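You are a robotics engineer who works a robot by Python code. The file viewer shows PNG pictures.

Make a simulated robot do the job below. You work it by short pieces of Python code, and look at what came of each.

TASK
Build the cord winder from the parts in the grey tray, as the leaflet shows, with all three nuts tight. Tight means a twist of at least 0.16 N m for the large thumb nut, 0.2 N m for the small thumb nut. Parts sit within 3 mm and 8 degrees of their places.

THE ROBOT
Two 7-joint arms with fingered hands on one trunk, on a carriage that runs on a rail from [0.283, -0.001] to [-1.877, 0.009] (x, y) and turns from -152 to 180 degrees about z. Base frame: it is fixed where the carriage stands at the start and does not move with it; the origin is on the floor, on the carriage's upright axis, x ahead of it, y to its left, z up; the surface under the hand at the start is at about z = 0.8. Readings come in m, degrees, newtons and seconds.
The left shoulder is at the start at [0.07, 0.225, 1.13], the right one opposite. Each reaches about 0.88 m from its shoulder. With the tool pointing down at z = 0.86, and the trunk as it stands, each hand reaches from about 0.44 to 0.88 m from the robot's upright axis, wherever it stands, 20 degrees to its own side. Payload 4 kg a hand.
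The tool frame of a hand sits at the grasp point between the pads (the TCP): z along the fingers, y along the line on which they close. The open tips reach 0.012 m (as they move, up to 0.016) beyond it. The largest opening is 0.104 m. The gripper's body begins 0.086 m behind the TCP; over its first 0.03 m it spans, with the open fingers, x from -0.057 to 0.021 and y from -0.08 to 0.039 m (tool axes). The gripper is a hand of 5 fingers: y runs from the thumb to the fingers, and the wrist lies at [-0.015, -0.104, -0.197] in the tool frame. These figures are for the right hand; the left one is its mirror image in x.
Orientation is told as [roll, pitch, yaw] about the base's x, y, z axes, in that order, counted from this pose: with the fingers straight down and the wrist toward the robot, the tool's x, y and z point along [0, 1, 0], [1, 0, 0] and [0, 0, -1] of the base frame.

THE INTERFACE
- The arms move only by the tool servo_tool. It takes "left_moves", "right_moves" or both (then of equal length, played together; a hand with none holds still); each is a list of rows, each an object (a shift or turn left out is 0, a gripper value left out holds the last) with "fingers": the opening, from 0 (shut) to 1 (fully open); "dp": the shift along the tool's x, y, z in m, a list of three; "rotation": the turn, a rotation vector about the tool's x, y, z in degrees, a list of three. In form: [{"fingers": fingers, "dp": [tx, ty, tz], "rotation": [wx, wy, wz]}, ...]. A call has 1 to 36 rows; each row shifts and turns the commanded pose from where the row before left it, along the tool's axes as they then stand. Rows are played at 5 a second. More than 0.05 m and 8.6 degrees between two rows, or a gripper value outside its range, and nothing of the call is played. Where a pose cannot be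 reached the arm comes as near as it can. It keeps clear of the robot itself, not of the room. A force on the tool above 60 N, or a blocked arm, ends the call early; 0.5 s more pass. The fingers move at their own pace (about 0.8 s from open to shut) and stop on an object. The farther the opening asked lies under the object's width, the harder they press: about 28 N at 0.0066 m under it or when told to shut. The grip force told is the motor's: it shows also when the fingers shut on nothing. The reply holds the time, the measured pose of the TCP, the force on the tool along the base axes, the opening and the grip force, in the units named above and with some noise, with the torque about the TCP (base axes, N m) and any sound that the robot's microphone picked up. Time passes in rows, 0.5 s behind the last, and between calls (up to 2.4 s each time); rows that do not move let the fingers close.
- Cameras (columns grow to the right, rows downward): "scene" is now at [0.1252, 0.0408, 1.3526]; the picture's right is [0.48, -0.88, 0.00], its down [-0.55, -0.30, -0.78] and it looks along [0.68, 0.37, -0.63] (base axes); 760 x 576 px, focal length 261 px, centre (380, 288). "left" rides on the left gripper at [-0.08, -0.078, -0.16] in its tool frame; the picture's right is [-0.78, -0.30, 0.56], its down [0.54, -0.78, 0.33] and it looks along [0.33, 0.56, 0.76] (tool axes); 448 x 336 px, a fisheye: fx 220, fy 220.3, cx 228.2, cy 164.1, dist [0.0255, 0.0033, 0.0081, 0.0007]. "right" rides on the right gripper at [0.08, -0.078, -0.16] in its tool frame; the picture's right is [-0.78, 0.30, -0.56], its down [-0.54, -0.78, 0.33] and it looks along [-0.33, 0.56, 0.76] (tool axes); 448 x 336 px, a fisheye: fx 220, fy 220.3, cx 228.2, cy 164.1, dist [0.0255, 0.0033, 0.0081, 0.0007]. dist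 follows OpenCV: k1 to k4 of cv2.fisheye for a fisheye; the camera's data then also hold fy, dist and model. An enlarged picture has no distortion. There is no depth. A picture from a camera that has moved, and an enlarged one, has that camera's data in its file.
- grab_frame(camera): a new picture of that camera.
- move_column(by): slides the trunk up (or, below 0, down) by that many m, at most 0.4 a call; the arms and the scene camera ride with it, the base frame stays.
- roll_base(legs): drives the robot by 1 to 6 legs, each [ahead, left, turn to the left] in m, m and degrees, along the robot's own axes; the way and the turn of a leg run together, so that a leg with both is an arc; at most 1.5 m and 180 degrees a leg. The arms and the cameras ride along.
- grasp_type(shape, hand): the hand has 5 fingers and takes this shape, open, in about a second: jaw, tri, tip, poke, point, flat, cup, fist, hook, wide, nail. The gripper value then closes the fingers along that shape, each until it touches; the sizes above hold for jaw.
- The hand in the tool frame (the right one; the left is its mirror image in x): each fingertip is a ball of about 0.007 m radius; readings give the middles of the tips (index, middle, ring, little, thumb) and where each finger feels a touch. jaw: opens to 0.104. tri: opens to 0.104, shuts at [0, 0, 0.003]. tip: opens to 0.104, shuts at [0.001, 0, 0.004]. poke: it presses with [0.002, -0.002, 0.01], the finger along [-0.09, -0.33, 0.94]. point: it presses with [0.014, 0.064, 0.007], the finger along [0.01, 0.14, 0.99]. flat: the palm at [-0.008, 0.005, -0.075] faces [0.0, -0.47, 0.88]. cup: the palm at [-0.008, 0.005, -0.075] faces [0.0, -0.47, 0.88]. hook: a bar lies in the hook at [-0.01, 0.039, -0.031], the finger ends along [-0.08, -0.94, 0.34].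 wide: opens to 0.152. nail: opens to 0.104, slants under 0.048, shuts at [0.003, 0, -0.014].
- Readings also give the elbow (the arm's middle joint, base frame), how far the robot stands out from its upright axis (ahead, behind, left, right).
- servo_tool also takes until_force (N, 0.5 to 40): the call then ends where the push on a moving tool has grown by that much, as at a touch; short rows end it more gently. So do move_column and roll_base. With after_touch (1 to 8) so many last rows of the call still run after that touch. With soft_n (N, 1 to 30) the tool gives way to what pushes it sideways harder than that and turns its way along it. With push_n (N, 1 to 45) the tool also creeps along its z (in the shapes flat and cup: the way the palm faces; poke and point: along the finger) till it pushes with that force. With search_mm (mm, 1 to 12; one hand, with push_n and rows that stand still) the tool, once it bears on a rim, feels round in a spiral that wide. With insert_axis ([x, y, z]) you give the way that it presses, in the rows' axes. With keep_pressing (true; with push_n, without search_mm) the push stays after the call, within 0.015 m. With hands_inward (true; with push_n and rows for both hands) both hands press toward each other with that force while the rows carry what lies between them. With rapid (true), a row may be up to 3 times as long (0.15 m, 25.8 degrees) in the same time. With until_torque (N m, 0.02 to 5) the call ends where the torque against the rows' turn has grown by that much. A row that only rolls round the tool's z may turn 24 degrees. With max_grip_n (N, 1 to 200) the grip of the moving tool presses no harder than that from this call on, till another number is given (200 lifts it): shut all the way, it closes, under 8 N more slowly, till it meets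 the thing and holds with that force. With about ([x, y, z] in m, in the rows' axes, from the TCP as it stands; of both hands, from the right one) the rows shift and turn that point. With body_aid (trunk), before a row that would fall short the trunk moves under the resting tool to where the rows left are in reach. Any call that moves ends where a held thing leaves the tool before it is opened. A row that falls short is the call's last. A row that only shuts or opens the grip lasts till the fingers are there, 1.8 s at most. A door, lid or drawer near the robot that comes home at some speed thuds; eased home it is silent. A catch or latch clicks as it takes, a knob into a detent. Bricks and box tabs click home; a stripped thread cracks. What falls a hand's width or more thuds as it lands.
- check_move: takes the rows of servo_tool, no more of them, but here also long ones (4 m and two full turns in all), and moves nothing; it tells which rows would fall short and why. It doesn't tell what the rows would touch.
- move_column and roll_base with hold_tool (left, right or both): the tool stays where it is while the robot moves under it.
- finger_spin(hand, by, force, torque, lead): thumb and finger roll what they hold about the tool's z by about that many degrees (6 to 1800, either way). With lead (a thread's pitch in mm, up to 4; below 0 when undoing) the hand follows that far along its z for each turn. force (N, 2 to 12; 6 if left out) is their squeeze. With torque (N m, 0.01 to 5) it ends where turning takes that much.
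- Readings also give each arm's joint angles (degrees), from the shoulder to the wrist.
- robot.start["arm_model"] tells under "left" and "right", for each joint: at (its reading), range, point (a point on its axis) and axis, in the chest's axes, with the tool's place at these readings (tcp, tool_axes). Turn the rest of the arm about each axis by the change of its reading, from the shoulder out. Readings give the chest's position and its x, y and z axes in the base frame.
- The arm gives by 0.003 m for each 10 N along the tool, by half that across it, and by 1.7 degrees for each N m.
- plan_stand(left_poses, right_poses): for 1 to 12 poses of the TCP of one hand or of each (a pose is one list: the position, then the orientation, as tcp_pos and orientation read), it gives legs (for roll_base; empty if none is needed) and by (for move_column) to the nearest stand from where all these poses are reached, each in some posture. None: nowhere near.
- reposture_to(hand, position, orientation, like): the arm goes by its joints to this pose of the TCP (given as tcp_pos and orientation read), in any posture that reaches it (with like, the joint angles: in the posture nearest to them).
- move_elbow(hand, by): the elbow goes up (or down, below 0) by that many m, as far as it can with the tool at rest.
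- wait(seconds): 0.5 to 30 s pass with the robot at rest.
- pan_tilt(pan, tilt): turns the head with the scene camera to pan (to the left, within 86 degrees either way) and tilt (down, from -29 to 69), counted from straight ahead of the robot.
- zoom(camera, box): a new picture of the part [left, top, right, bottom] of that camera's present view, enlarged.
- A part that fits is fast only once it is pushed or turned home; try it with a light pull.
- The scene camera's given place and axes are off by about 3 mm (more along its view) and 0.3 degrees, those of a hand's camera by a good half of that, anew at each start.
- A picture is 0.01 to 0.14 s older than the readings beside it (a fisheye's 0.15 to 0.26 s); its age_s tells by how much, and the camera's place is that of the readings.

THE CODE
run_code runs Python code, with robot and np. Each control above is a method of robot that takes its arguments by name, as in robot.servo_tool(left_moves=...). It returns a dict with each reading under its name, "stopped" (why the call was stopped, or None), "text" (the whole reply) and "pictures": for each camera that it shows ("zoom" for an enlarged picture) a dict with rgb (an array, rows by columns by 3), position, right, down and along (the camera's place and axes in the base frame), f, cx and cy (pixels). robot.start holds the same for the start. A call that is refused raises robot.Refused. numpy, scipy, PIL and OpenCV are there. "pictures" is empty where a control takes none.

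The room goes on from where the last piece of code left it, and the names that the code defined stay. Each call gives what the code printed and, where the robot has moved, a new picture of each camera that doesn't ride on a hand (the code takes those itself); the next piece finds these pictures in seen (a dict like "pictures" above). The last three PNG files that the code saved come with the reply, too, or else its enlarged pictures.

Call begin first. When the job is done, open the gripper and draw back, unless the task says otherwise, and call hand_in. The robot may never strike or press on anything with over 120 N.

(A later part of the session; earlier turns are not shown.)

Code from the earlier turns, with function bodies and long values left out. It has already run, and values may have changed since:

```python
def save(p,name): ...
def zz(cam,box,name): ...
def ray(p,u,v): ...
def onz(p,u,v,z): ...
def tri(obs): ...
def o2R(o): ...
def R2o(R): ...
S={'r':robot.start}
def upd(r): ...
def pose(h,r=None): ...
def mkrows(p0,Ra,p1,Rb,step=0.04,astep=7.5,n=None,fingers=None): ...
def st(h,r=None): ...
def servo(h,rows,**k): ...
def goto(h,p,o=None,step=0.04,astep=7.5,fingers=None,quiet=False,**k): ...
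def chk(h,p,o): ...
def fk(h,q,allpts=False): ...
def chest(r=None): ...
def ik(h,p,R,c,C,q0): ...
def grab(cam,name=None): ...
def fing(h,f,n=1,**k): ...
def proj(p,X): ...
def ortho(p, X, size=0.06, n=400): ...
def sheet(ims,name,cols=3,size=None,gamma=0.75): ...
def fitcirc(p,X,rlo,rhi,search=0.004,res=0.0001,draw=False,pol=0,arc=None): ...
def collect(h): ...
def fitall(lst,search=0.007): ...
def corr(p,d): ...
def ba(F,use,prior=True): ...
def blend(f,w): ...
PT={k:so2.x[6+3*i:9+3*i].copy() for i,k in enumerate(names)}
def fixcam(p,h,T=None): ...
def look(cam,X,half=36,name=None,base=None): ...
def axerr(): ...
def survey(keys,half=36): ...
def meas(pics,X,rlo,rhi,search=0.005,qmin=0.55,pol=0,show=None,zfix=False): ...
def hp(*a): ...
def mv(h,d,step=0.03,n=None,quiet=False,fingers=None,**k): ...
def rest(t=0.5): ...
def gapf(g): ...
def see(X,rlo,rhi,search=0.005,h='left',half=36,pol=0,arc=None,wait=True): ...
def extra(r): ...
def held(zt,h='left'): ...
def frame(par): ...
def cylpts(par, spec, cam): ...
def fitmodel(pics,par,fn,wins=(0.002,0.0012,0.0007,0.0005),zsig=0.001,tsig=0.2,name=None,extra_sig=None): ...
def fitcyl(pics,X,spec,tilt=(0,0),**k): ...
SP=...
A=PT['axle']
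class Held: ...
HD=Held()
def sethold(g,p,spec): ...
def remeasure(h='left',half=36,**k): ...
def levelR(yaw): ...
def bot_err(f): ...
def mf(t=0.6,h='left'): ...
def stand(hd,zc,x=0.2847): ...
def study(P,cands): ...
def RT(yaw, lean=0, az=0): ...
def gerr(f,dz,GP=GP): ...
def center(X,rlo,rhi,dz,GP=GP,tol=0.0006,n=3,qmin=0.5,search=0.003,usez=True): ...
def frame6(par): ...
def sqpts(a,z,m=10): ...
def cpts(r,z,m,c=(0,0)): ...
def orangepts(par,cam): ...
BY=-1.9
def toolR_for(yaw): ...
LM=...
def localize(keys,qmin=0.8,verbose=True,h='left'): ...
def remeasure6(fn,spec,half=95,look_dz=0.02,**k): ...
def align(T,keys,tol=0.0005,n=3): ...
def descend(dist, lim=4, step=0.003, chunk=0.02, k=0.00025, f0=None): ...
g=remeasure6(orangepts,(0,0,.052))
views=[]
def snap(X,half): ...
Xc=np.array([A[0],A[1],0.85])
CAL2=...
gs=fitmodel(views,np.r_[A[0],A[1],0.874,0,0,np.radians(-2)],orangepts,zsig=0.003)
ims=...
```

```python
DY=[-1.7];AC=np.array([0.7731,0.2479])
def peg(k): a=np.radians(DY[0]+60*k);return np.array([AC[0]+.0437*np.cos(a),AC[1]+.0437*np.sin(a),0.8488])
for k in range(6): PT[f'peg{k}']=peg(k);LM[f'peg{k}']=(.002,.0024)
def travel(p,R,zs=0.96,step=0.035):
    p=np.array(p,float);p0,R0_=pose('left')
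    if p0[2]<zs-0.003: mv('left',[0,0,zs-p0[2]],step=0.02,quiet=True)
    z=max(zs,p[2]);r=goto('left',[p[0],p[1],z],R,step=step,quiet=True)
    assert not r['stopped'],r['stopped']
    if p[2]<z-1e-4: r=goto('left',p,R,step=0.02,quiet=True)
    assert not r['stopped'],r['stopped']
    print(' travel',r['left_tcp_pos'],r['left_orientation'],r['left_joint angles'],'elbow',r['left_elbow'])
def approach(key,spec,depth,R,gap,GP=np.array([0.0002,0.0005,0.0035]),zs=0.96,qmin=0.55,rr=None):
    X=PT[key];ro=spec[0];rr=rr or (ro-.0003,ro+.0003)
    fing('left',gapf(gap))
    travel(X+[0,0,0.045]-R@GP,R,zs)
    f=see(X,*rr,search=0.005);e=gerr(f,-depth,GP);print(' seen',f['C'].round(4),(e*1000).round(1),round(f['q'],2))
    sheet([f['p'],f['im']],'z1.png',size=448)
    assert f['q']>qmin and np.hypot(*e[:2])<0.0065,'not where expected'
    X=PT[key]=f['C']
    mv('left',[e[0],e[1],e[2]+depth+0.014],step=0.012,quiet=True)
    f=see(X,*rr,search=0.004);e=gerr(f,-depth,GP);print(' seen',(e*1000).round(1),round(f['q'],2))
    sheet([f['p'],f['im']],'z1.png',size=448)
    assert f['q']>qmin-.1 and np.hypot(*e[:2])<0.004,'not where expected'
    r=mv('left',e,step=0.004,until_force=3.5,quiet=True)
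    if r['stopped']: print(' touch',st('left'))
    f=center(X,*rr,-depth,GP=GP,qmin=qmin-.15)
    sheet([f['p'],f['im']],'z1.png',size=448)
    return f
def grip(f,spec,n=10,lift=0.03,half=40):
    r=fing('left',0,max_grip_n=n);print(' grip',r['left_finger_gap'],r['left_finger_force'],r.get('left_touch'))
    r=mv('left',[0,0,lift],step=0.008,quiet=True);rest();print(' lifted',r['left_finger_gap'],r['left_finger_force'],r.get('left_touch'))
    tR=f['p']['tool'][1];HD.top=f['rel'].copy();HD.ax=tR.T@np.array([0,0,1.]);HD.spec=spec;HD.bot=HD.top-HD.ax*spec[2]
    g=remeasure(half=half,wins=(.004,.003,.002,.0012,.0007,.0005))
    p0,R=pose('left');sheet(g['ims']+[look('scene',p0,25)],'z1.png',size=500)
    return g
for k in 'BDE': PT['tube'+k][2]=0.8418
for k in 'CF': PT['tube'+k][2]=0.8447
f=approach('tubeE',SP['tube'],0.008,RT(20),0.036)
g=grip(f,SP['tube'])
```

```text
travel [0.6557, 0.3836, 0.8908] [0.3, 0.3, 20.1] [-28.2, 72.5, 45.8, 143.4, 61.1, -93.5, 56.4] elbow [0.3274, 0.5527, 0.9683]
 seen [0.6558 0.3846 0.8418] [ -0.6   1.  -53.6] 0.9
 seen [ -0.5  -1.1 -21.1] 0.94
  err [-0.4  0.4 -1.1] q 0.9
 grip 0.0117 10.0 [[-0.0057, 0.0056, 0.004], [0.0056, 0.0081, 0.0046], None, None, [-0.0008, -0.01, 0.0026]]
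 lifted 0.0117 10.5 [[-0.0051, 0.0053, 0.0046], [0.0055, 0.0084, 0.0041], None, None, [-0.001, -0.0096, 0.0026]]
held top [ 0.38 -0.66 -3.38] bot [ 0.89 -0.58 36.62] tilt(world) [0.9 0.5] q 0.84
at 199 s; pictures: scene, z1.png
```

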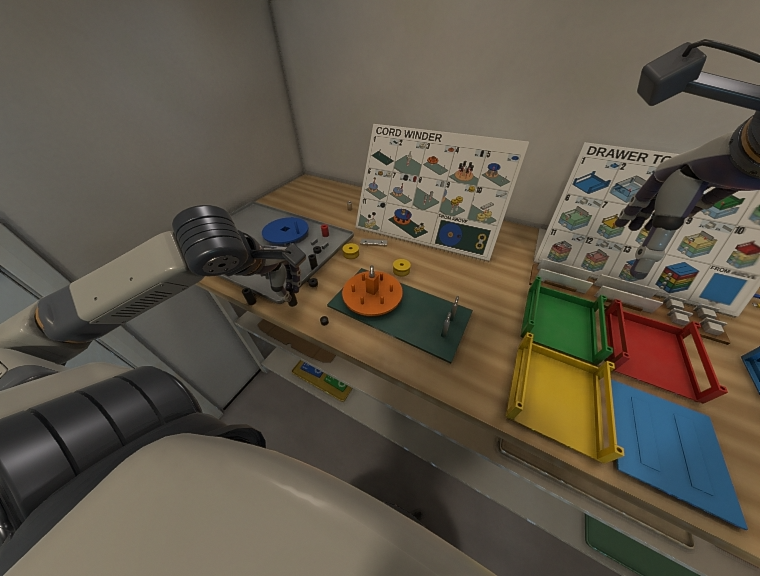

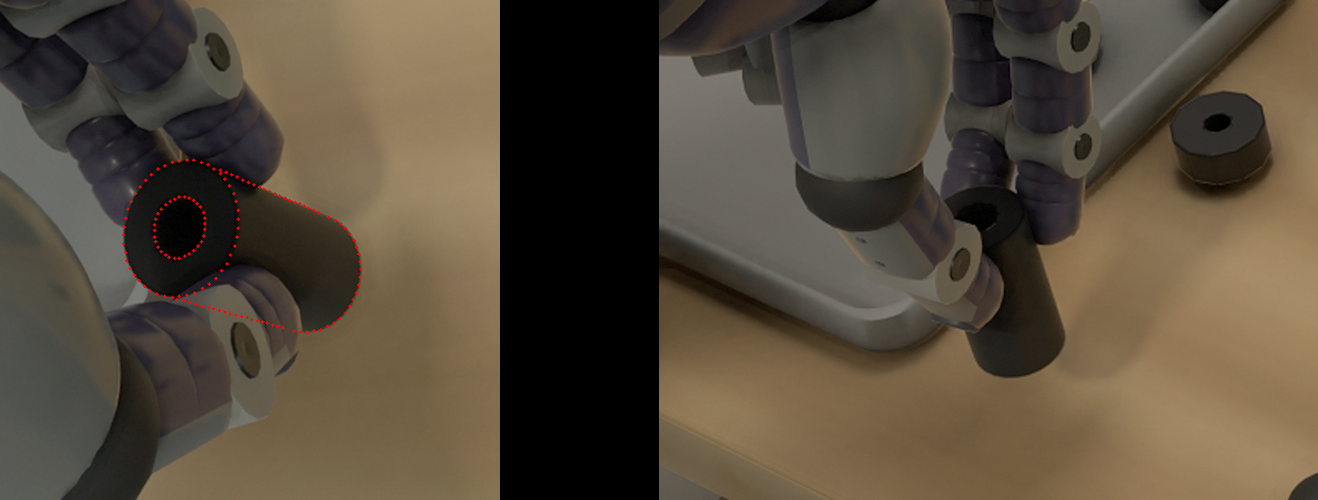

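```python
def hover(key,yaw,gap=0.028,zs=0.965,half=40,qmin=0.55):
    T=PT[key];R=levelR(yaw)
    travel(T+[0,0,gap]-R@HD.bot,R,zs)
    rest();g=remeasure(half=half)
    if np.hypot(*g['tilt'])>1.0:
        R=levelR(yaw);goto('left',T+[0,0,gap]-R@HD.bot,R,quiet=True);rest();g=remeasure(half=half)
    f=see(T,*LM[key],search=0.003,wait=False);e=bot_err(f);print(' target',((f['C']-T)*1000).round(1),'err',(e*1000).round(1),'q',round(f['q'],2))
    sheet(g['ims']+[f['p'],f['im']],'z1.png',size=448)
    return f,e
f,e=hover('peg3',60)
tp,tR,obs=localize(['axle','peg0','peg1','peg2','peg3','peg4','peg5','yel1','yel2'])
print((PT['peg3']-(tp+tR@HD.bot))*1000)
```

```text
travel [0.7316, 0.2481, 0.9125] [-0.5, 0.1, 59.9] [-44.9, 137.2, 50.2, 129.0, 84.9, -92.4, 135.8] elbow [0.5468, 0.4436, 1.2281]
held top [ 1.38 -0.01 -2.88] bot [ 0.96 -0.77 37.11] tilt(world) [-1.6 -0.4] q 0.81
held top [ 1.36  0.   -2.82] bot [ 0.95 -0.79 37.17] tilt(world) [ 0.1 -0.2] q 0.79
 target [ 0.3 -0.   0. ] err [ -0.1  -1.3 -28.2] q 0.83
    axle [ 0.7 -0.2] 1.0
    peg0 [ 0.4 -0. ] 0.88
    peg1 [ 0.3 -0. ] 0.88
    peg2 [ 0.4 -0.1] 0.79
    peg3 [0.3 0.1] 0.83
    peg4 [ 0.5 -0.1] 1.0
    peg5 [ 0.5 -0.2] 1.0
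    yel1 [ 0.4 -0.8] 0.93
    yel2 [ 0.4 -0.3] 1.0
   shift [-0.53 -0.01  0.04] [ 0.05 -0.05  0.05] 8
[  0.15539097  -1.38530999 -28.1046599 ]
at 206 s; pictures: scene, z1.png
```

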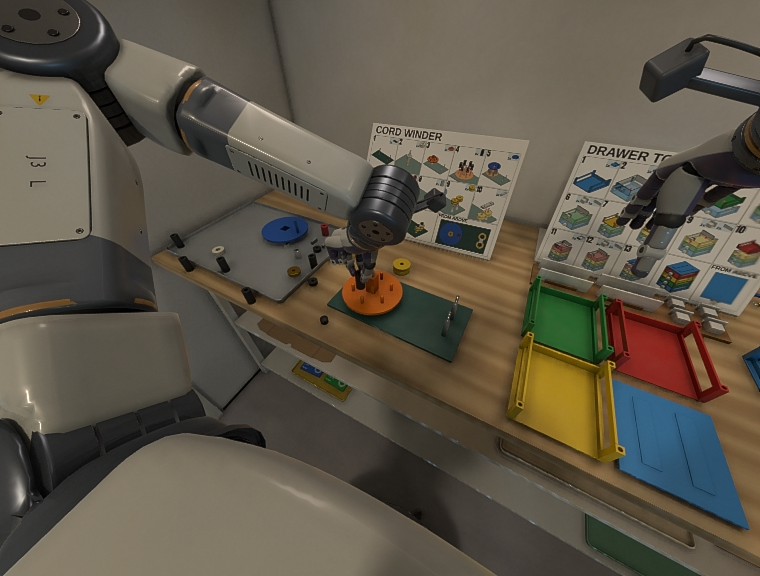

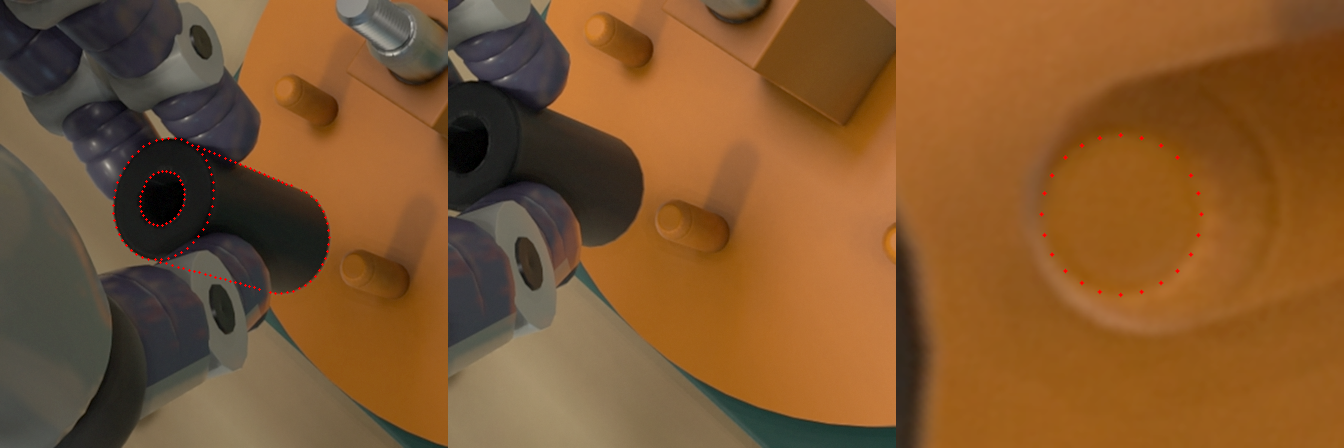

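```python
FREE=[f'peg{k}' for k in range(6)]
def land(key,e,keys,dist,lim=3.5,gap=0.002,half=40):
    mv('left',[e[0],e[1],e[2]+gap],step=0.008,quiet=True)
    rest();g=remeasure(half=half)
    e=align(PT[key],[k for k in keys if k!=key],tol=0.0006)
    s_,F=descend(dist-e[2],lim=lim,step=0.0015,chunk=0.012)
    g=remeasure(half=half);tp,tR=pose('left');print(' bottom z',round((tp+tR@HD.bot)[2],4))
    sheet(g['ims']+[look('scene',tp,32)],'z1.png',size=500)
    return (tp+tR@HD.bot)[2]
land('peg3',e,FREE+['axle','yel2'],0.023)
```

```text
held top [ 1.46  0.11 -2.67] bot [ 1.12 -0.59 37.32] tilt(world) [ 0.2 -0.1] q 0.79
  align err [ 1.4 -1.7 -1.9] 6
  align err [-0.3 -0.2 -1.2] 6
  z [0.7315, 0.2482, 0.884] F [0.12 0.21 0.67] stop [-48.2, 139.9, 47.8, 129.4, 81.8, -90.9, 139.6]
held top [ 1.7   0.03 -2.87] bot [ 1.18 -0.08 37.13] tilt(world) [ 0.8 -0.8] q 0.78
 bottom z 0.8469
at 211 s; pictures: scene, z1.png
```

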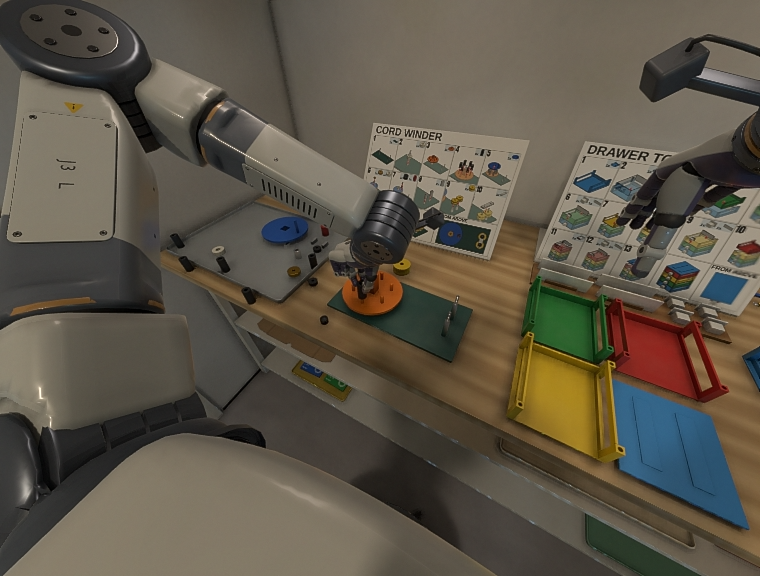

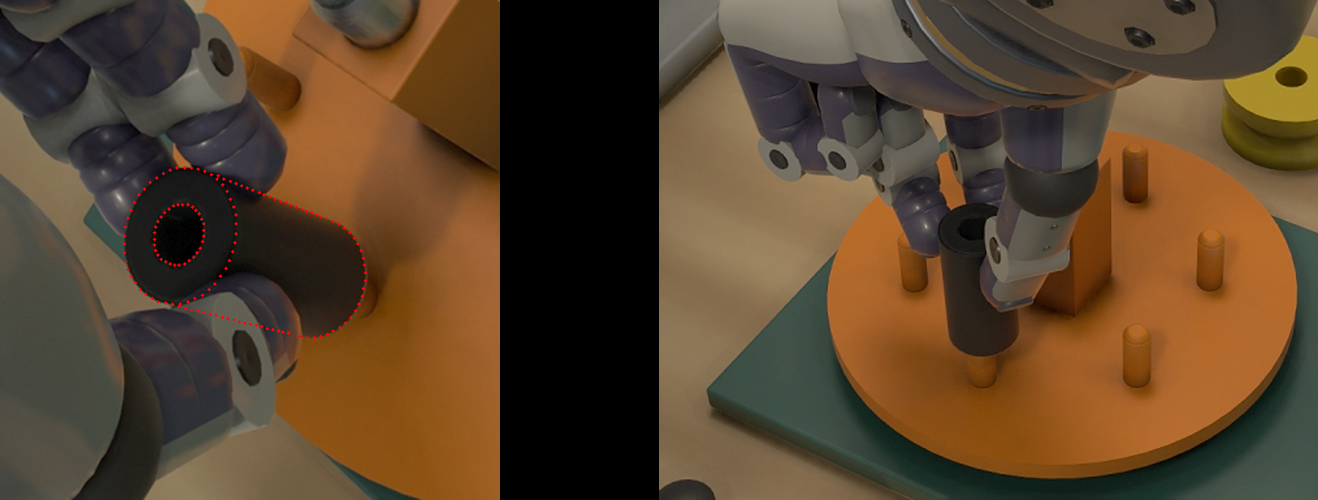

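```python
e=align(PT['peg3'],['peg0','peg1','peg4','peg5','axle','yel2'],tol=1)
for i in range(6):
    r=mv('left',[0,0,-0.001],quiet=True);F=mf();print(r['left_tcp_pos'],F,extra(r).get('left_touch'),[k for k in extra(r) if 'touch' not in k])
    if F[2]>8: break
g=remeasure(half=40)
sheet(g['ims']+[look('scene',held(0.02),22)],'z1.png',size=500)
```

```text
align err [-1.  -0.6  1.5] 6
[0.7314, 0.2478, 0.884] [-0.09  0.21  0.11] [[-0.0051, 0.0061, 0.0044], [0.0068, 0.009, 0.0043], None, None, [0.0002, -0.0085, 0.0031]] []
[0.7314, 0.2472, 0.8818] [ 0.27  0.01 -0.18] [[-0.0052, 0.0062, 0.0045], [0.0058, 0.0092, 0.0035], None, None, [0.0003, -0.0081, 0.002]] []
[0.7299, 0.249, 0.8818] [-0.38  0.4   0.12] [[-0.0051, 0.0061, 0.0043], [0.006, 0.0091, 0.0044], None, None, [0.0002, -0.0088, 0.0022]] []
[0.731, 0.247, 0.8806] [ 0.5  -0.09  0.15] [[-0.0048, 0.0071, 0.0034], [0.0067, 0.0086, 0.0039], None, None, [-0.0009, -0.0097, 0.0035]] []
[0.7308, 0.248, 0.8796] [-0.25 -0.05 -0.08] [[-0.0052, 0.0069, 0.0041], [0.0058, 0.0092, 0.0047], None, None, [-0.0006, -0.01, 0.0035]] []
[0.7311, 0.2479, 0.8791] [-0.4  -0.18 -0.34] [[-0.005, 0.0054, 0.0041], [0.0064, 0.0086, 0.0041], None, None, [0.0004, -0.0091, 0.0027]] []
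held top [ 1.28 -0.07 -2.98] bot [ 2.32 -0.77 37.01] tilt(world) [1.1 1.6] q 0.81
at 218 s; pictures: scene, z1.png
```

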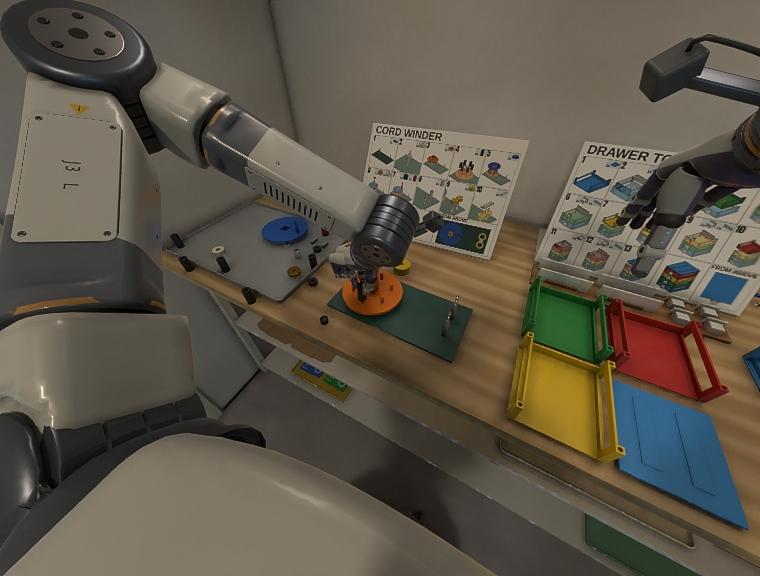

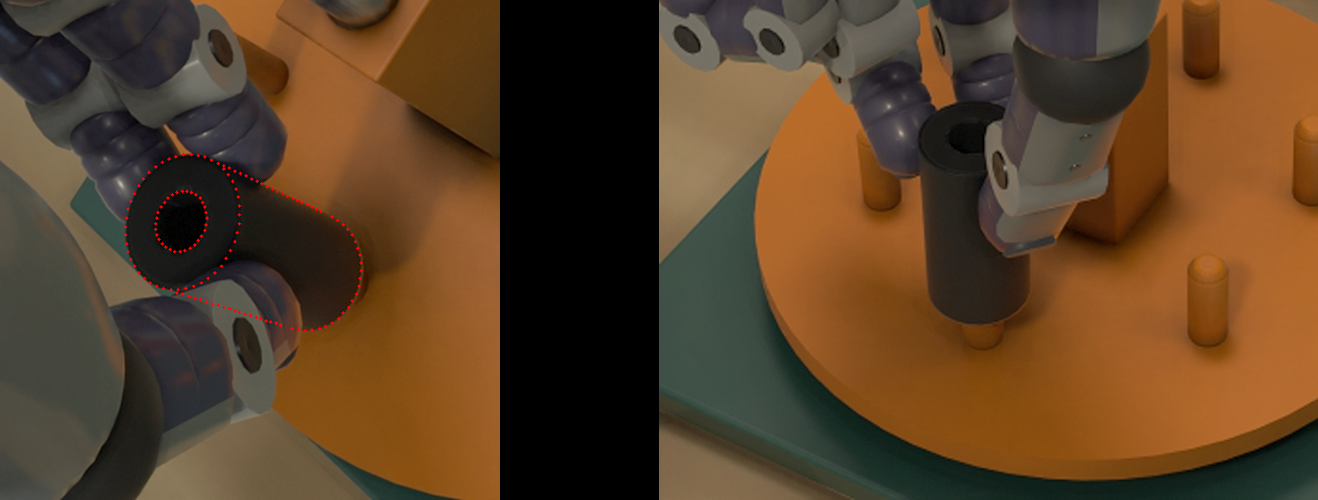

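```python
def seat(zbot,lim=3.5,half=40,chunk=0.008,tol=0.0018,tries=7,straighten=True):
    for i in range(tries):
        g=remeasure(half=half);tp,tR=pose('left');zb=(tp+tR@HD.bot)[2];v=tR@(HD.bot-HD.top)
        c=np.clip(v[:2],-.0012,.0012)*(1 if straighten and np.hypot(*v[:2])>0.0006 else 0)
        d=min(chunk,zb-zbot+0.003)
        r=mv('left',[c[0],c[1],-d],step=0.0015,until_force=lim,quiet=True);F=mf();tp,tR=pose('left');zb=(tp+tR@HD.bot)[2]
        print('  bottom',round(zb,4),'F',F,'stop' if r['stopped'] else '')
        if r['stopped'] and zb<zbot+tol: break
    g=remeasure(half=half);sheet(g['ims']+[look('scene',tp,32)],'z1.png',size=500)
    return zb
seat(0.8285)
```

```text
held top [ 1.27 -0.1  -3.02] bot [ 2.28 -0.78 36.96] tilt(world) [1.2 1.6] q 0.82
  bottom 0.834 F [ 0.04 -0.15 -0.1 ] 
held top [ 1.27 -0.04 -3.08] bot [ 1.89 -0.89 36.9 ] tilt(world) [0.7 1.2] q 0.78
  bottom 0.8277 F [1.5  0.53 3.82] 
held top [ 1.71  0.26 -2.99] bot [ 1.3  -0.37 37.01] tilt(world) [ 0.3 -0.4] q 0.8
  bottom 0.8269 F [ 1.31 -0.88  6.33] 
held top [ 1.8   0.31 -3.12] bot [ 1.07 -0.37 36.87] tilt(world) [-0.  -0.9] q 0.76
  bottom 0.8257 F [ 1.19 -0.26  8.85] 
held top [ 1.74  0.21 -3.65] bot [ 0.72 -0.36 36.33] tilt(world) [-0.1 -1.3] q 0.8
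  bottom 0.8259 F [ 0.65  0.75 10.81] 
held top [ 1.68  0.13 -4.15] bot [ 0.77 -0.41 35.83] tilt(world) [ 0.  -1.2] q 0.85
  bottom 0.8261 F [-1.4   0.55 11.84] 
held top [ 1.7   0.05 -5.21] bot [ 0.91 -0.5  34.78] tilt(world) [ 0.1 -1. ] q 0.86
  bottom 0.8256 F [-1.58  0.49 11.83] 
held top [ 1.94  0.06 -6.04] bot [ 1.04 -0.53 33.95] tilt(world) [-0.1 -1.1] q 0.8
at 229 s; pictures: scene, z1.png
```

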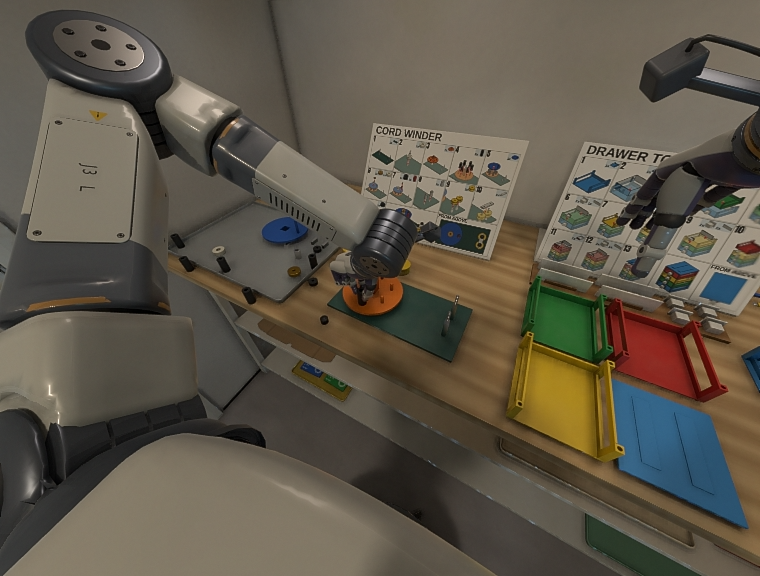

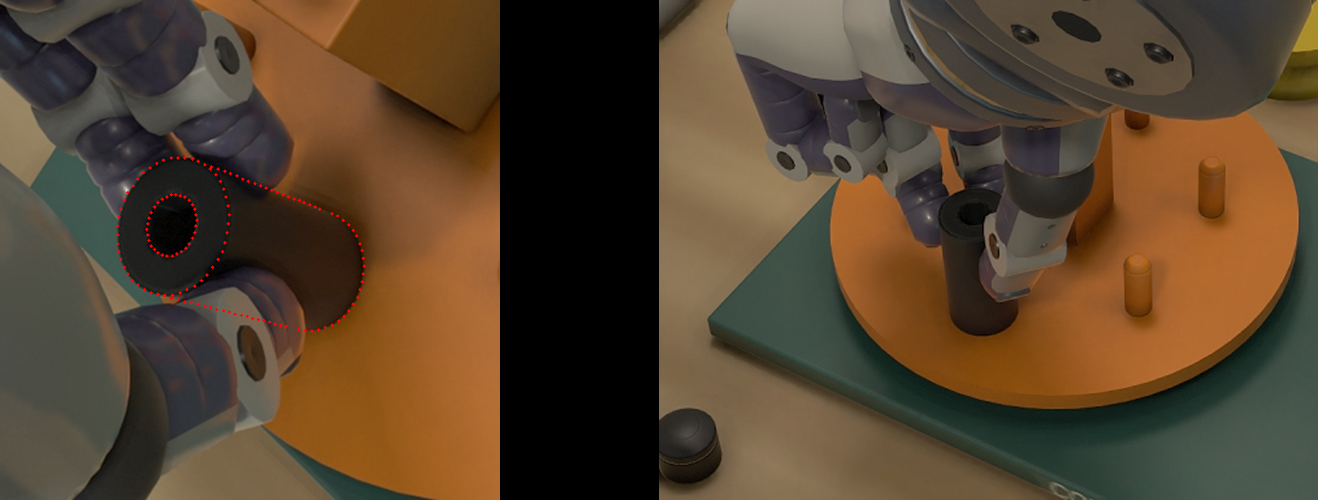

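```python
def seat(zbot,lim=3.5,half=40,chunk=0.008,tol=0.002,tries=8,straighten=True):
    for i in range(tries):
        g=remeasure(half=half);tp,tR=pose('left');zb=(tp+tR@HD.bot)[2];v=tR@(HD.bot-HD.top)
        c=np.clip(v[:2],-.0012,.0012)*(1 if straighten and np.hypot(*v[:2])>0.0006 else 0)
        d=max(0.001,min(chunk,zb-zbot+0.0015))
        r=mv('left',[c[0],c[1],-d],step=0.0015,until_force=lim,quiet=True);F=mf();tp,tR=pose('left');zb=(tp+tR@HD.bot)[2]
        print('  bottom',round(zb,4),'F',F,'stop' if r['stopped'] else '')
        if (r['stopped'] or F[2]>1.2) and zb<zbot+tol: break
        if F[2]>6 or np.hypot(*F[:2])>6: print('  BLOCKED');break
    g=remeasure(half=half);sheet(g['ims']+[look('scene',tp,32)],'z1.png',size=500)
    return zb
def release(gap,up=0.06,step=0.008):
    for i in range(4):
        F=mf()
        if F[2]<1.5: break
        mv('left',[0,0,min(0.003,F[2]*0.0003)],quiet=True)
    r=fing('left',gapf(gap));print(' opened',r['left_finger_gap'],r.get('left_touch'))
    r=mv('left',[0,0,0.02],step=0.004,until_force=4,quiet=True)
    assert not r['stopped'],r['stopped']
    mv('left',[0,0,up-0.02],step=0.015,quiet=True)
def checkdisc(half=75):
    rest();p=look('left',[AC[0],AC[1],0.85],half=half)
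    g=fitmodel([p],np.r_[AC,0.8745,0,0,np.radians(DY[0])],orangepts,zsig=0.001,tsig=0.01,wins=(.003,.002,.001,.0007))
    print(' disc',g['par'][:3].round(4),np.degrees(g['par'][3:]).round(1),round(g['q'],2));return g
release(0.029,up=0.08)
g=checkdisc()
tp,tR,obs=localize(['axle','peg0','peg1','peg2','peg4','peg5','yel1','yel2'])
sheet(g['ims']+[look('scene',[AC[0],AC[1],0.85],32)],'z1.png',size=500)
```

```text
opened 0.0308 None
 disc [0.7739 0.2481 0.8742] [-0.2  0.2 -2.2] 0.8
    axle [ 0.2 -0. ] 1.0
    peg0 [ 0.5 -0.7] 0.85
    peg1 [ 0.8 -0.7] 0.82
    peg2 [ 0.8 -0.4] 0.82
    peg4 [ 0.4 -0.2] 0.96
    peg5 [ 0.4 -0.6] 1.0
    yel1 [-0.1 -0.9] 0.96
    yel2 [-0.3 -0.3] 1.0
   shift [-0.54  0.02  0.65] [ 0.04 -0.04  0.02] 8
at 238 s; pictures: scene, z1.png
```

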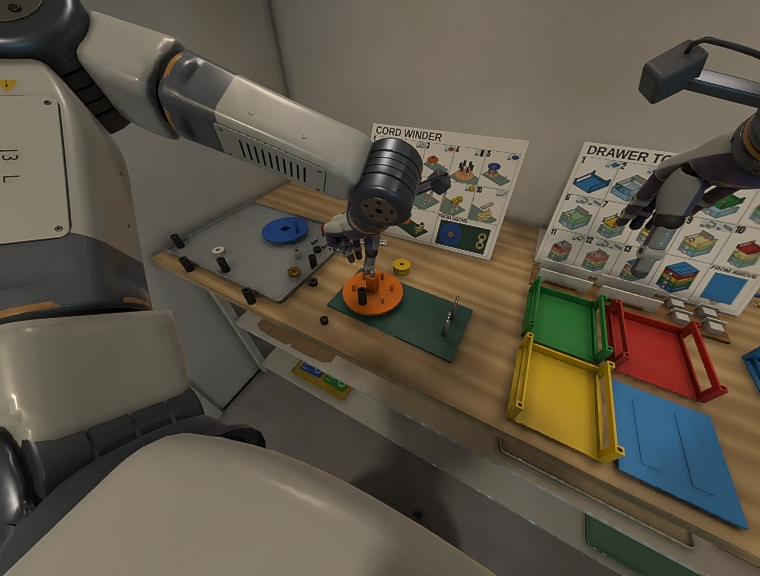

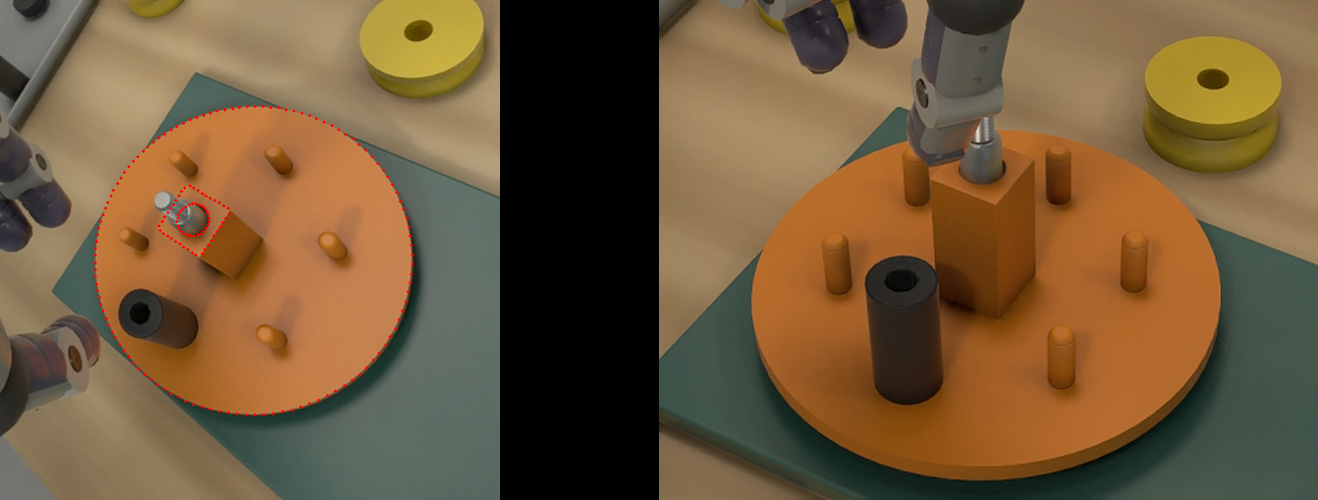

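```python
def setdisc(dy,ac=None):
    global AC
    DY[0]=dy
    if ac is not None: AC=np.array(ac)
    for k in range(6): PT[f'peg{k}']=peg(k)
setdisc(-1.9,[0.7733,0.2478]);FREE.remove('peg3')
f=approach('tubeF',SP['tube'],0.008,RT(0),0.036)
g=grip(f,SP['tube'])
f,e=hover('peg4',-48)
```

```text
travel [0.7969, 0.4399, 0.8925] [0.1, 0.4, -0.2] [-33.5, 94.6, 37.4, 109.8, 79.0, -58.8, 27.0] elbow [0.3908, 0.5622, 1.0769]
 seen [0.7969 0.4394 0.8447] [ -0.6  -0.4 -52.6] 0.92
 seen [  0.3  -0.3 -21.2] 0.88
  err [-0.2  0.5  0.2] q 0.82
 grip 0.0114 4.2 [[-0.0051, 0.0019, 0.0049], None, None, None, [0.0, -0.0147, 0.0032]]
 lifted 0.0101 6.7 [[-0.0049, 0.0024, 0.0039], [0.0057, 0.0051, 0.0044], None, None, [0.0006, -0.0127, 0.0031]]
held top [-1.96 -0.4  -8.39] bot [-0.92 -5.79 31.23] tilt(world) [1.6 8.1] q 0.6
 travel [0.7526, 0.2117, 0.9079] [-1.9, -8.1, -47.8] [-43.1, 108.4, 43.7, 124.6, 104.0, -36.7, -2.3] elbow [0.4533, 0.5403, 1.1297]
held top [-1.87  0.53 -8.32] bot [-1.59 -5.95 31.15] tilt(world) [-0.   1.9] q 0.51
held top [ -2.97  -0.54 -10.4 ] bot [-2.26 -6.58 29.13] tilt(world) [-0.3 -0.7] q 0.56
 target [ 0.5 -0.2  0. ] err [  0.4  -0.  -29.4] q 0.76
at 257 s; pictures: scene, z1.png
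```

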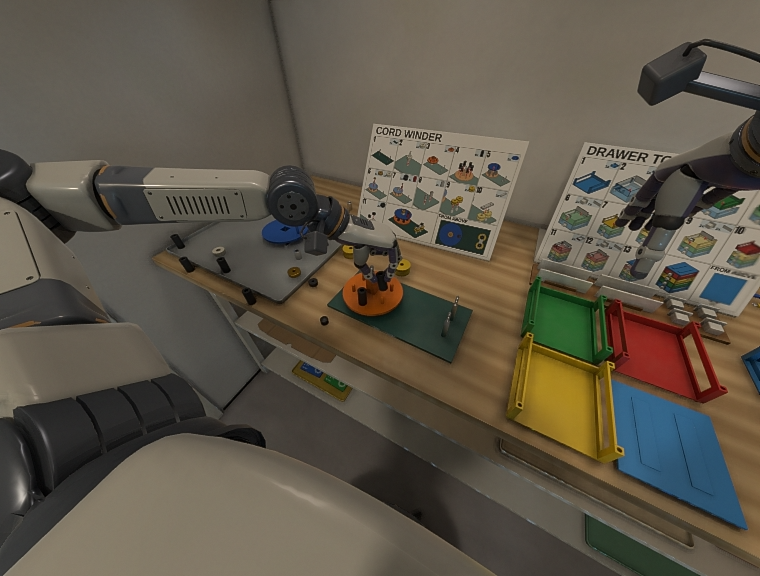

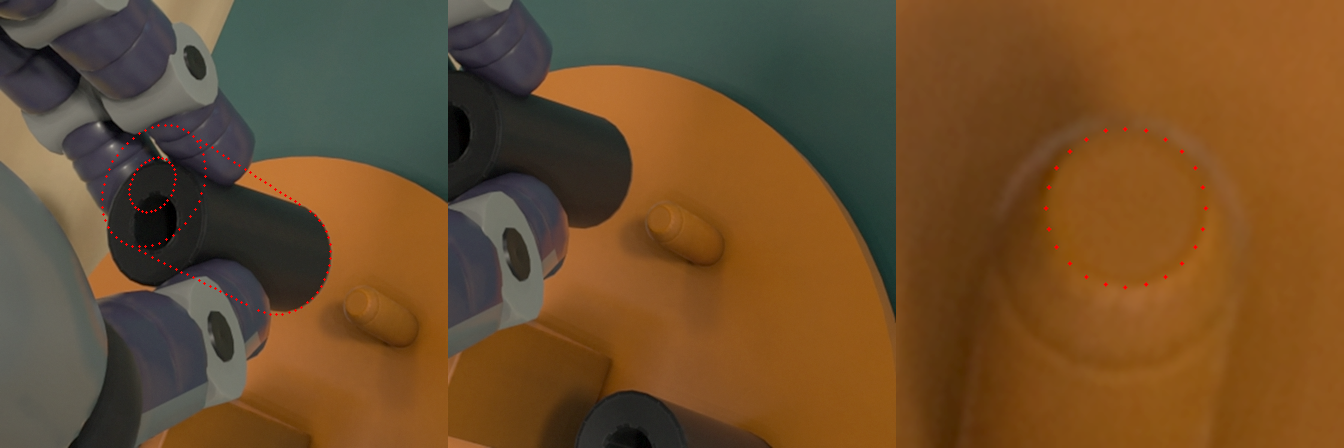

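```python
def remeasure(h='left',half=40,wide=False,**k):
    p0,R=pose(h);p=look(h,p0+R@(HD.top+HD.bot)/2,half=half);tp,tR=p['tool'];ax=tR@HD.ax;sp=HD.spec
    zt=getattr(HD,'z0',None)
    g=fitcyl([p],tp+tR@HD.top,sp,tilt=(np.degrees(-ax[1]),np.degrees(ax[0])),**k)
    if wide or g['q']<0.68:
        top=HD.top.copy()
        if zt is not None: top[2]=zt
        fc=fitcirc(p,tp+tR@top,sp[0]-.0004,sp[0]+.0004,search=0.007)
        a0=-tR[:,2];t0=np.array([np.degrees(-a0[1]),np.degrees(a0[0])])
        for X in (fc['C'],tp+tR@np.array([0,0,top[2]])):
            for dt in ((0,0),(5,0),(-5,0),(0,5),(0,-5)):
                g2=fitcyl([p],X,sp,tilt=t0+dt,wins=(.003,.002,.0012,.0007,.0005))
                if g2['q']>g['q']+0.01: g=g2
    sethold(g,p,sp);return g
HD.z0=-0.0045
g=remeasure(wide=True);print(st('left'),rest().get('left_touch'))
sheet(g['ims']+[look('scene',held(0.02),25)],'z1.png',size=500)
```

```text
held top [ 2.53 -2.93 -3.3 ] bot [ 0.22 -3.62 36.63] tilt(world) [-8.9 -2.6] q 0.77
left t=256.9 p=[0.7529, 0.2115, 0.9083] o=[-0.6, -9.4, -48.0] F=[0.0, 1.3, 1.1] T=[0.01, 0.0, 0.01] gap=0.0113 ff=6.9 stop=None [[-0.006, 0.0029, 0.003], [0.0053, 0.0049, 0.0039], None, None, [-0.0016, -0.0126, 0.0034]]
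at 257 s; pictures: scene, z1.png
```

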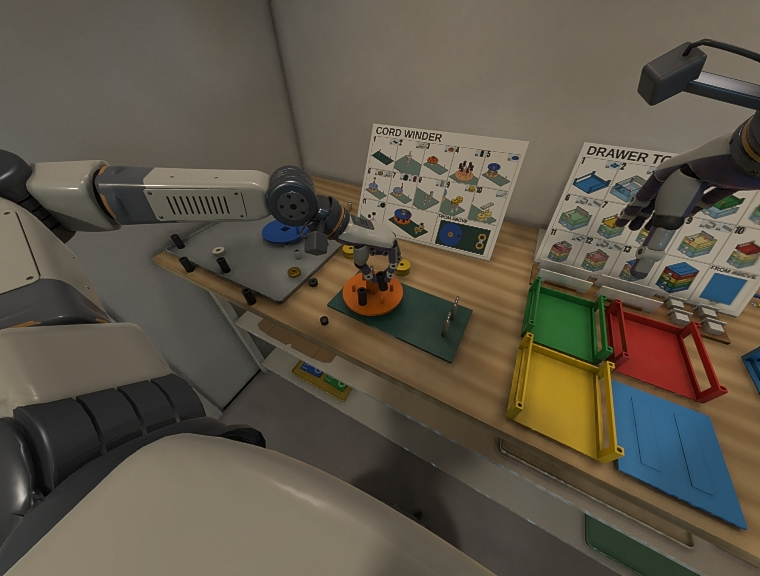

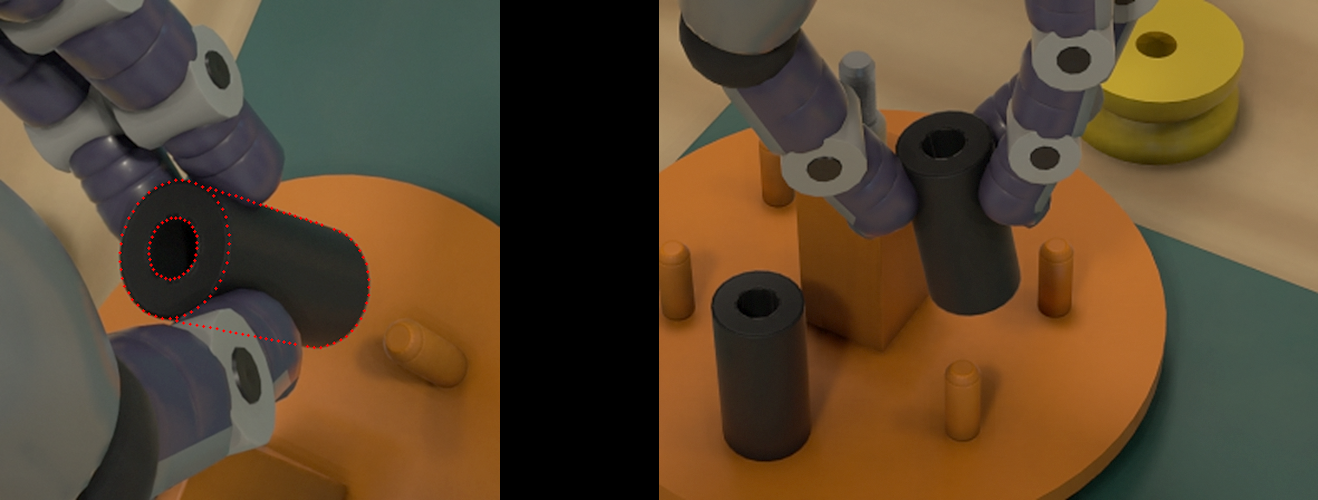

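```python
f,e=hover('peg4',-48,zs=0.90)
def land(key,e,keys,gap=0.002,half=40,enter=0.007,lim=3.5):
    mv('left',[e[0],e[1],e[2]+gap],step=0.008,quiet=True)
    rest();g=remeasure(half=half)
    e=align(PT[key],[k for k in keys if k!=key],tol=0.0006)
    sheet(g['ims']+[look('scene',PT[key],25)],'z2.png',size=500)
    for i in range(5):
        tp,tR=pose('left');left=(tp+tR@HD.bot)[2]-(PT[key][2]-enter)
        if left<0.001: break
        r=mv('left',[0,0,-left],step=0.001,until_force=lim,quiet=True);F=mf();tp,tR=pose('left')
        print('  bottom',round((tp+tR@HD.bot)[2],4),'F',F,'stop' if r['stopped'] else '')
        if F[2]>4.5: print('BLOCKED');break
    g=remeasure(half=half);tp,tR=pose('left');zb=(tp+tR@HD.bot)[2]
    sheet(g['ims']+[look('scene',tp,32)],'z1.png',size=500)
    return zb<PT[key][2]-enter+0.002
assert f['q']>0.55 and np.hypot(*e[:2])<0.004
ok=land('peg4',e,FREE+['axle','yel2','post1','post2']);print(ok)
```

```text
travel [0.7511, 0.2059, 0.9133] [3.4, -0.7, -48.1] [-42.6, 115.0, 45.8, 125.4, 97.6, -42.7, 6.6] elbow [0.4726, 0.5258, 1.1605]
held top [ 0.71 -3.71 -4.  ] bot [-0.27 -3.72 35.99] tilt(world) [ 0.9 -2. ] q 0.85
held top [ 0.77 -3.61 -3.9 ] bot [-0.12 -3.55 36.09] tilt(world) [-0.1 -0.3] q 0.82
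 target [-0.1 -1.   0. ] err [ -1.1  -1.1 -27.5] q 0.74
held top [ 0.86 -3.26 -4.03] bot [ 0.42 -3.51 35.97] tilt(world) [ 0.7 -0.5] q 0.84
  align err [ 1.1  0.2 -1.9] 3
  align err [ 0.3 -0.3 -2. ] 3
  bottom 0.8434 F [-0.22  0.29 -0.2 ] 
  bottom 0.8399 F [ 0.4  -0.29  0.  ] 
held top [ 1.61 -3.09 -3.3 ] bot [ 0.25 -2.88 36.68] tilt(world) [-0.7  0. ] q 0.82
True
at 267 s; pictures: scene, z2.png, z1.png
```

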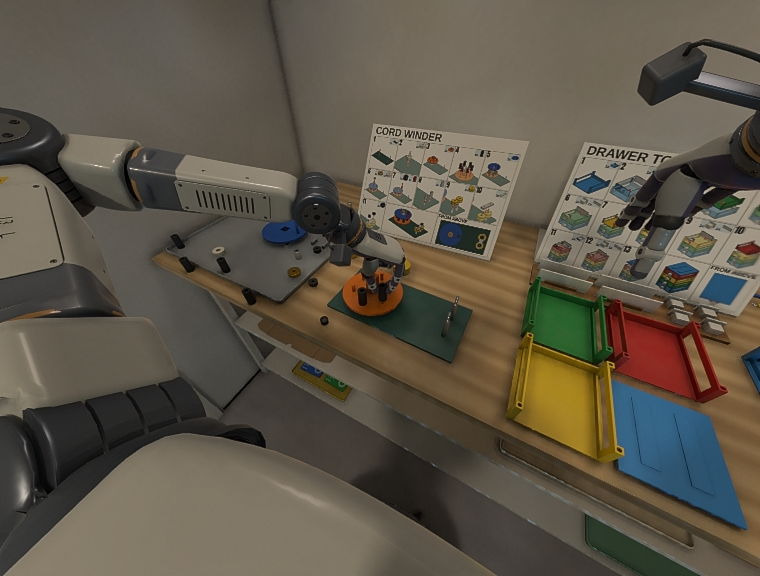

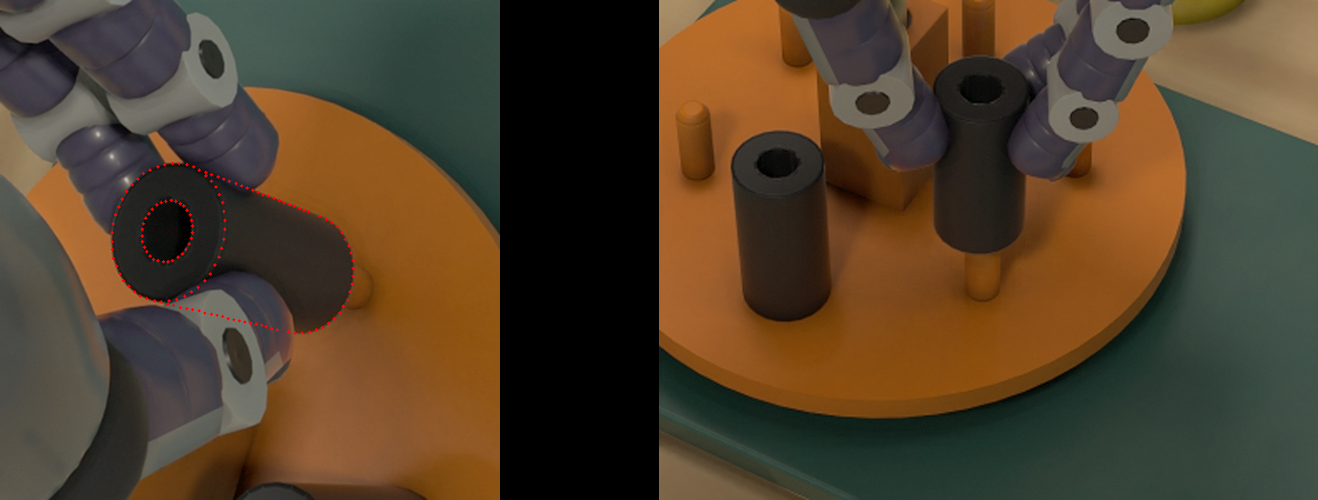

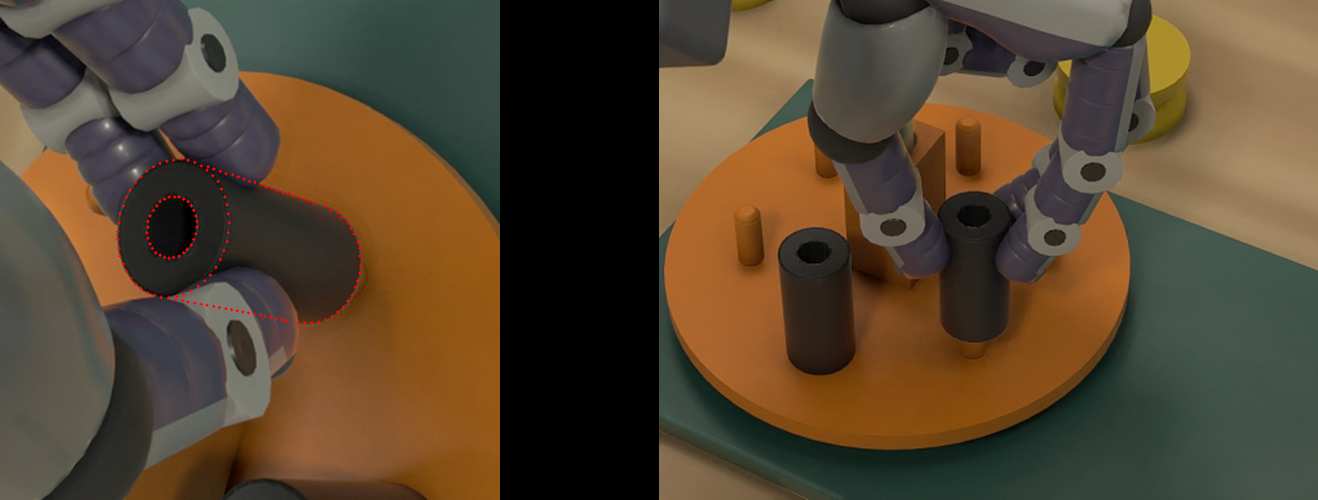

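```python
r=mv('left',[0,0,-0.006],step=0.001,until_force=3);print(mf(),r.get('left_touch'))
release(0.029,up=0.08);FREE.remove('peg4')
g=checkdisc()
def tubecheck(k):
    X=peg(k);X[2]=0.8685;p=look('left',X);g=fitcyl([p],X,SP['tube'],zsig=0.003,tsig=0.03)
    print(' tube',k,((g['C']-X)*1000).round(1),g['tilt'].round(1),round(g['q'],2));return g
g4=tubecheck(4)
sheet(g['ims']+g4['ims']+[look('scene',[AC[0],AC[1],0.85],32)],'z1.png',size=448)
```

```text
left t=269.0 p=[0.7518, 0.2061, 0.87] o=[1.7, -0.2, -47.9] F=[-0.6, 0.4, 0.0] T=[0.01, 0.02, -0.03] gap=0.0088 ff=6.6 stop=None
[-0.29 -0.31 -0.23] [[-0.0055, 0.0029, 0.0049], [0.0052, 0.0061, 0.005], None, None, [0.0002, -0.0136, 0.0025]]
 opened 0.0284 None
 disc [0.7739 0.2472 0.8747] [ 0.3 -0.3 -5.5] 0.52
 tube 4 [ 1.8 -0.6 -0.9] [ 0.2 -0. ] 0.94
at 275 s; pictures: scene, z1.png
```

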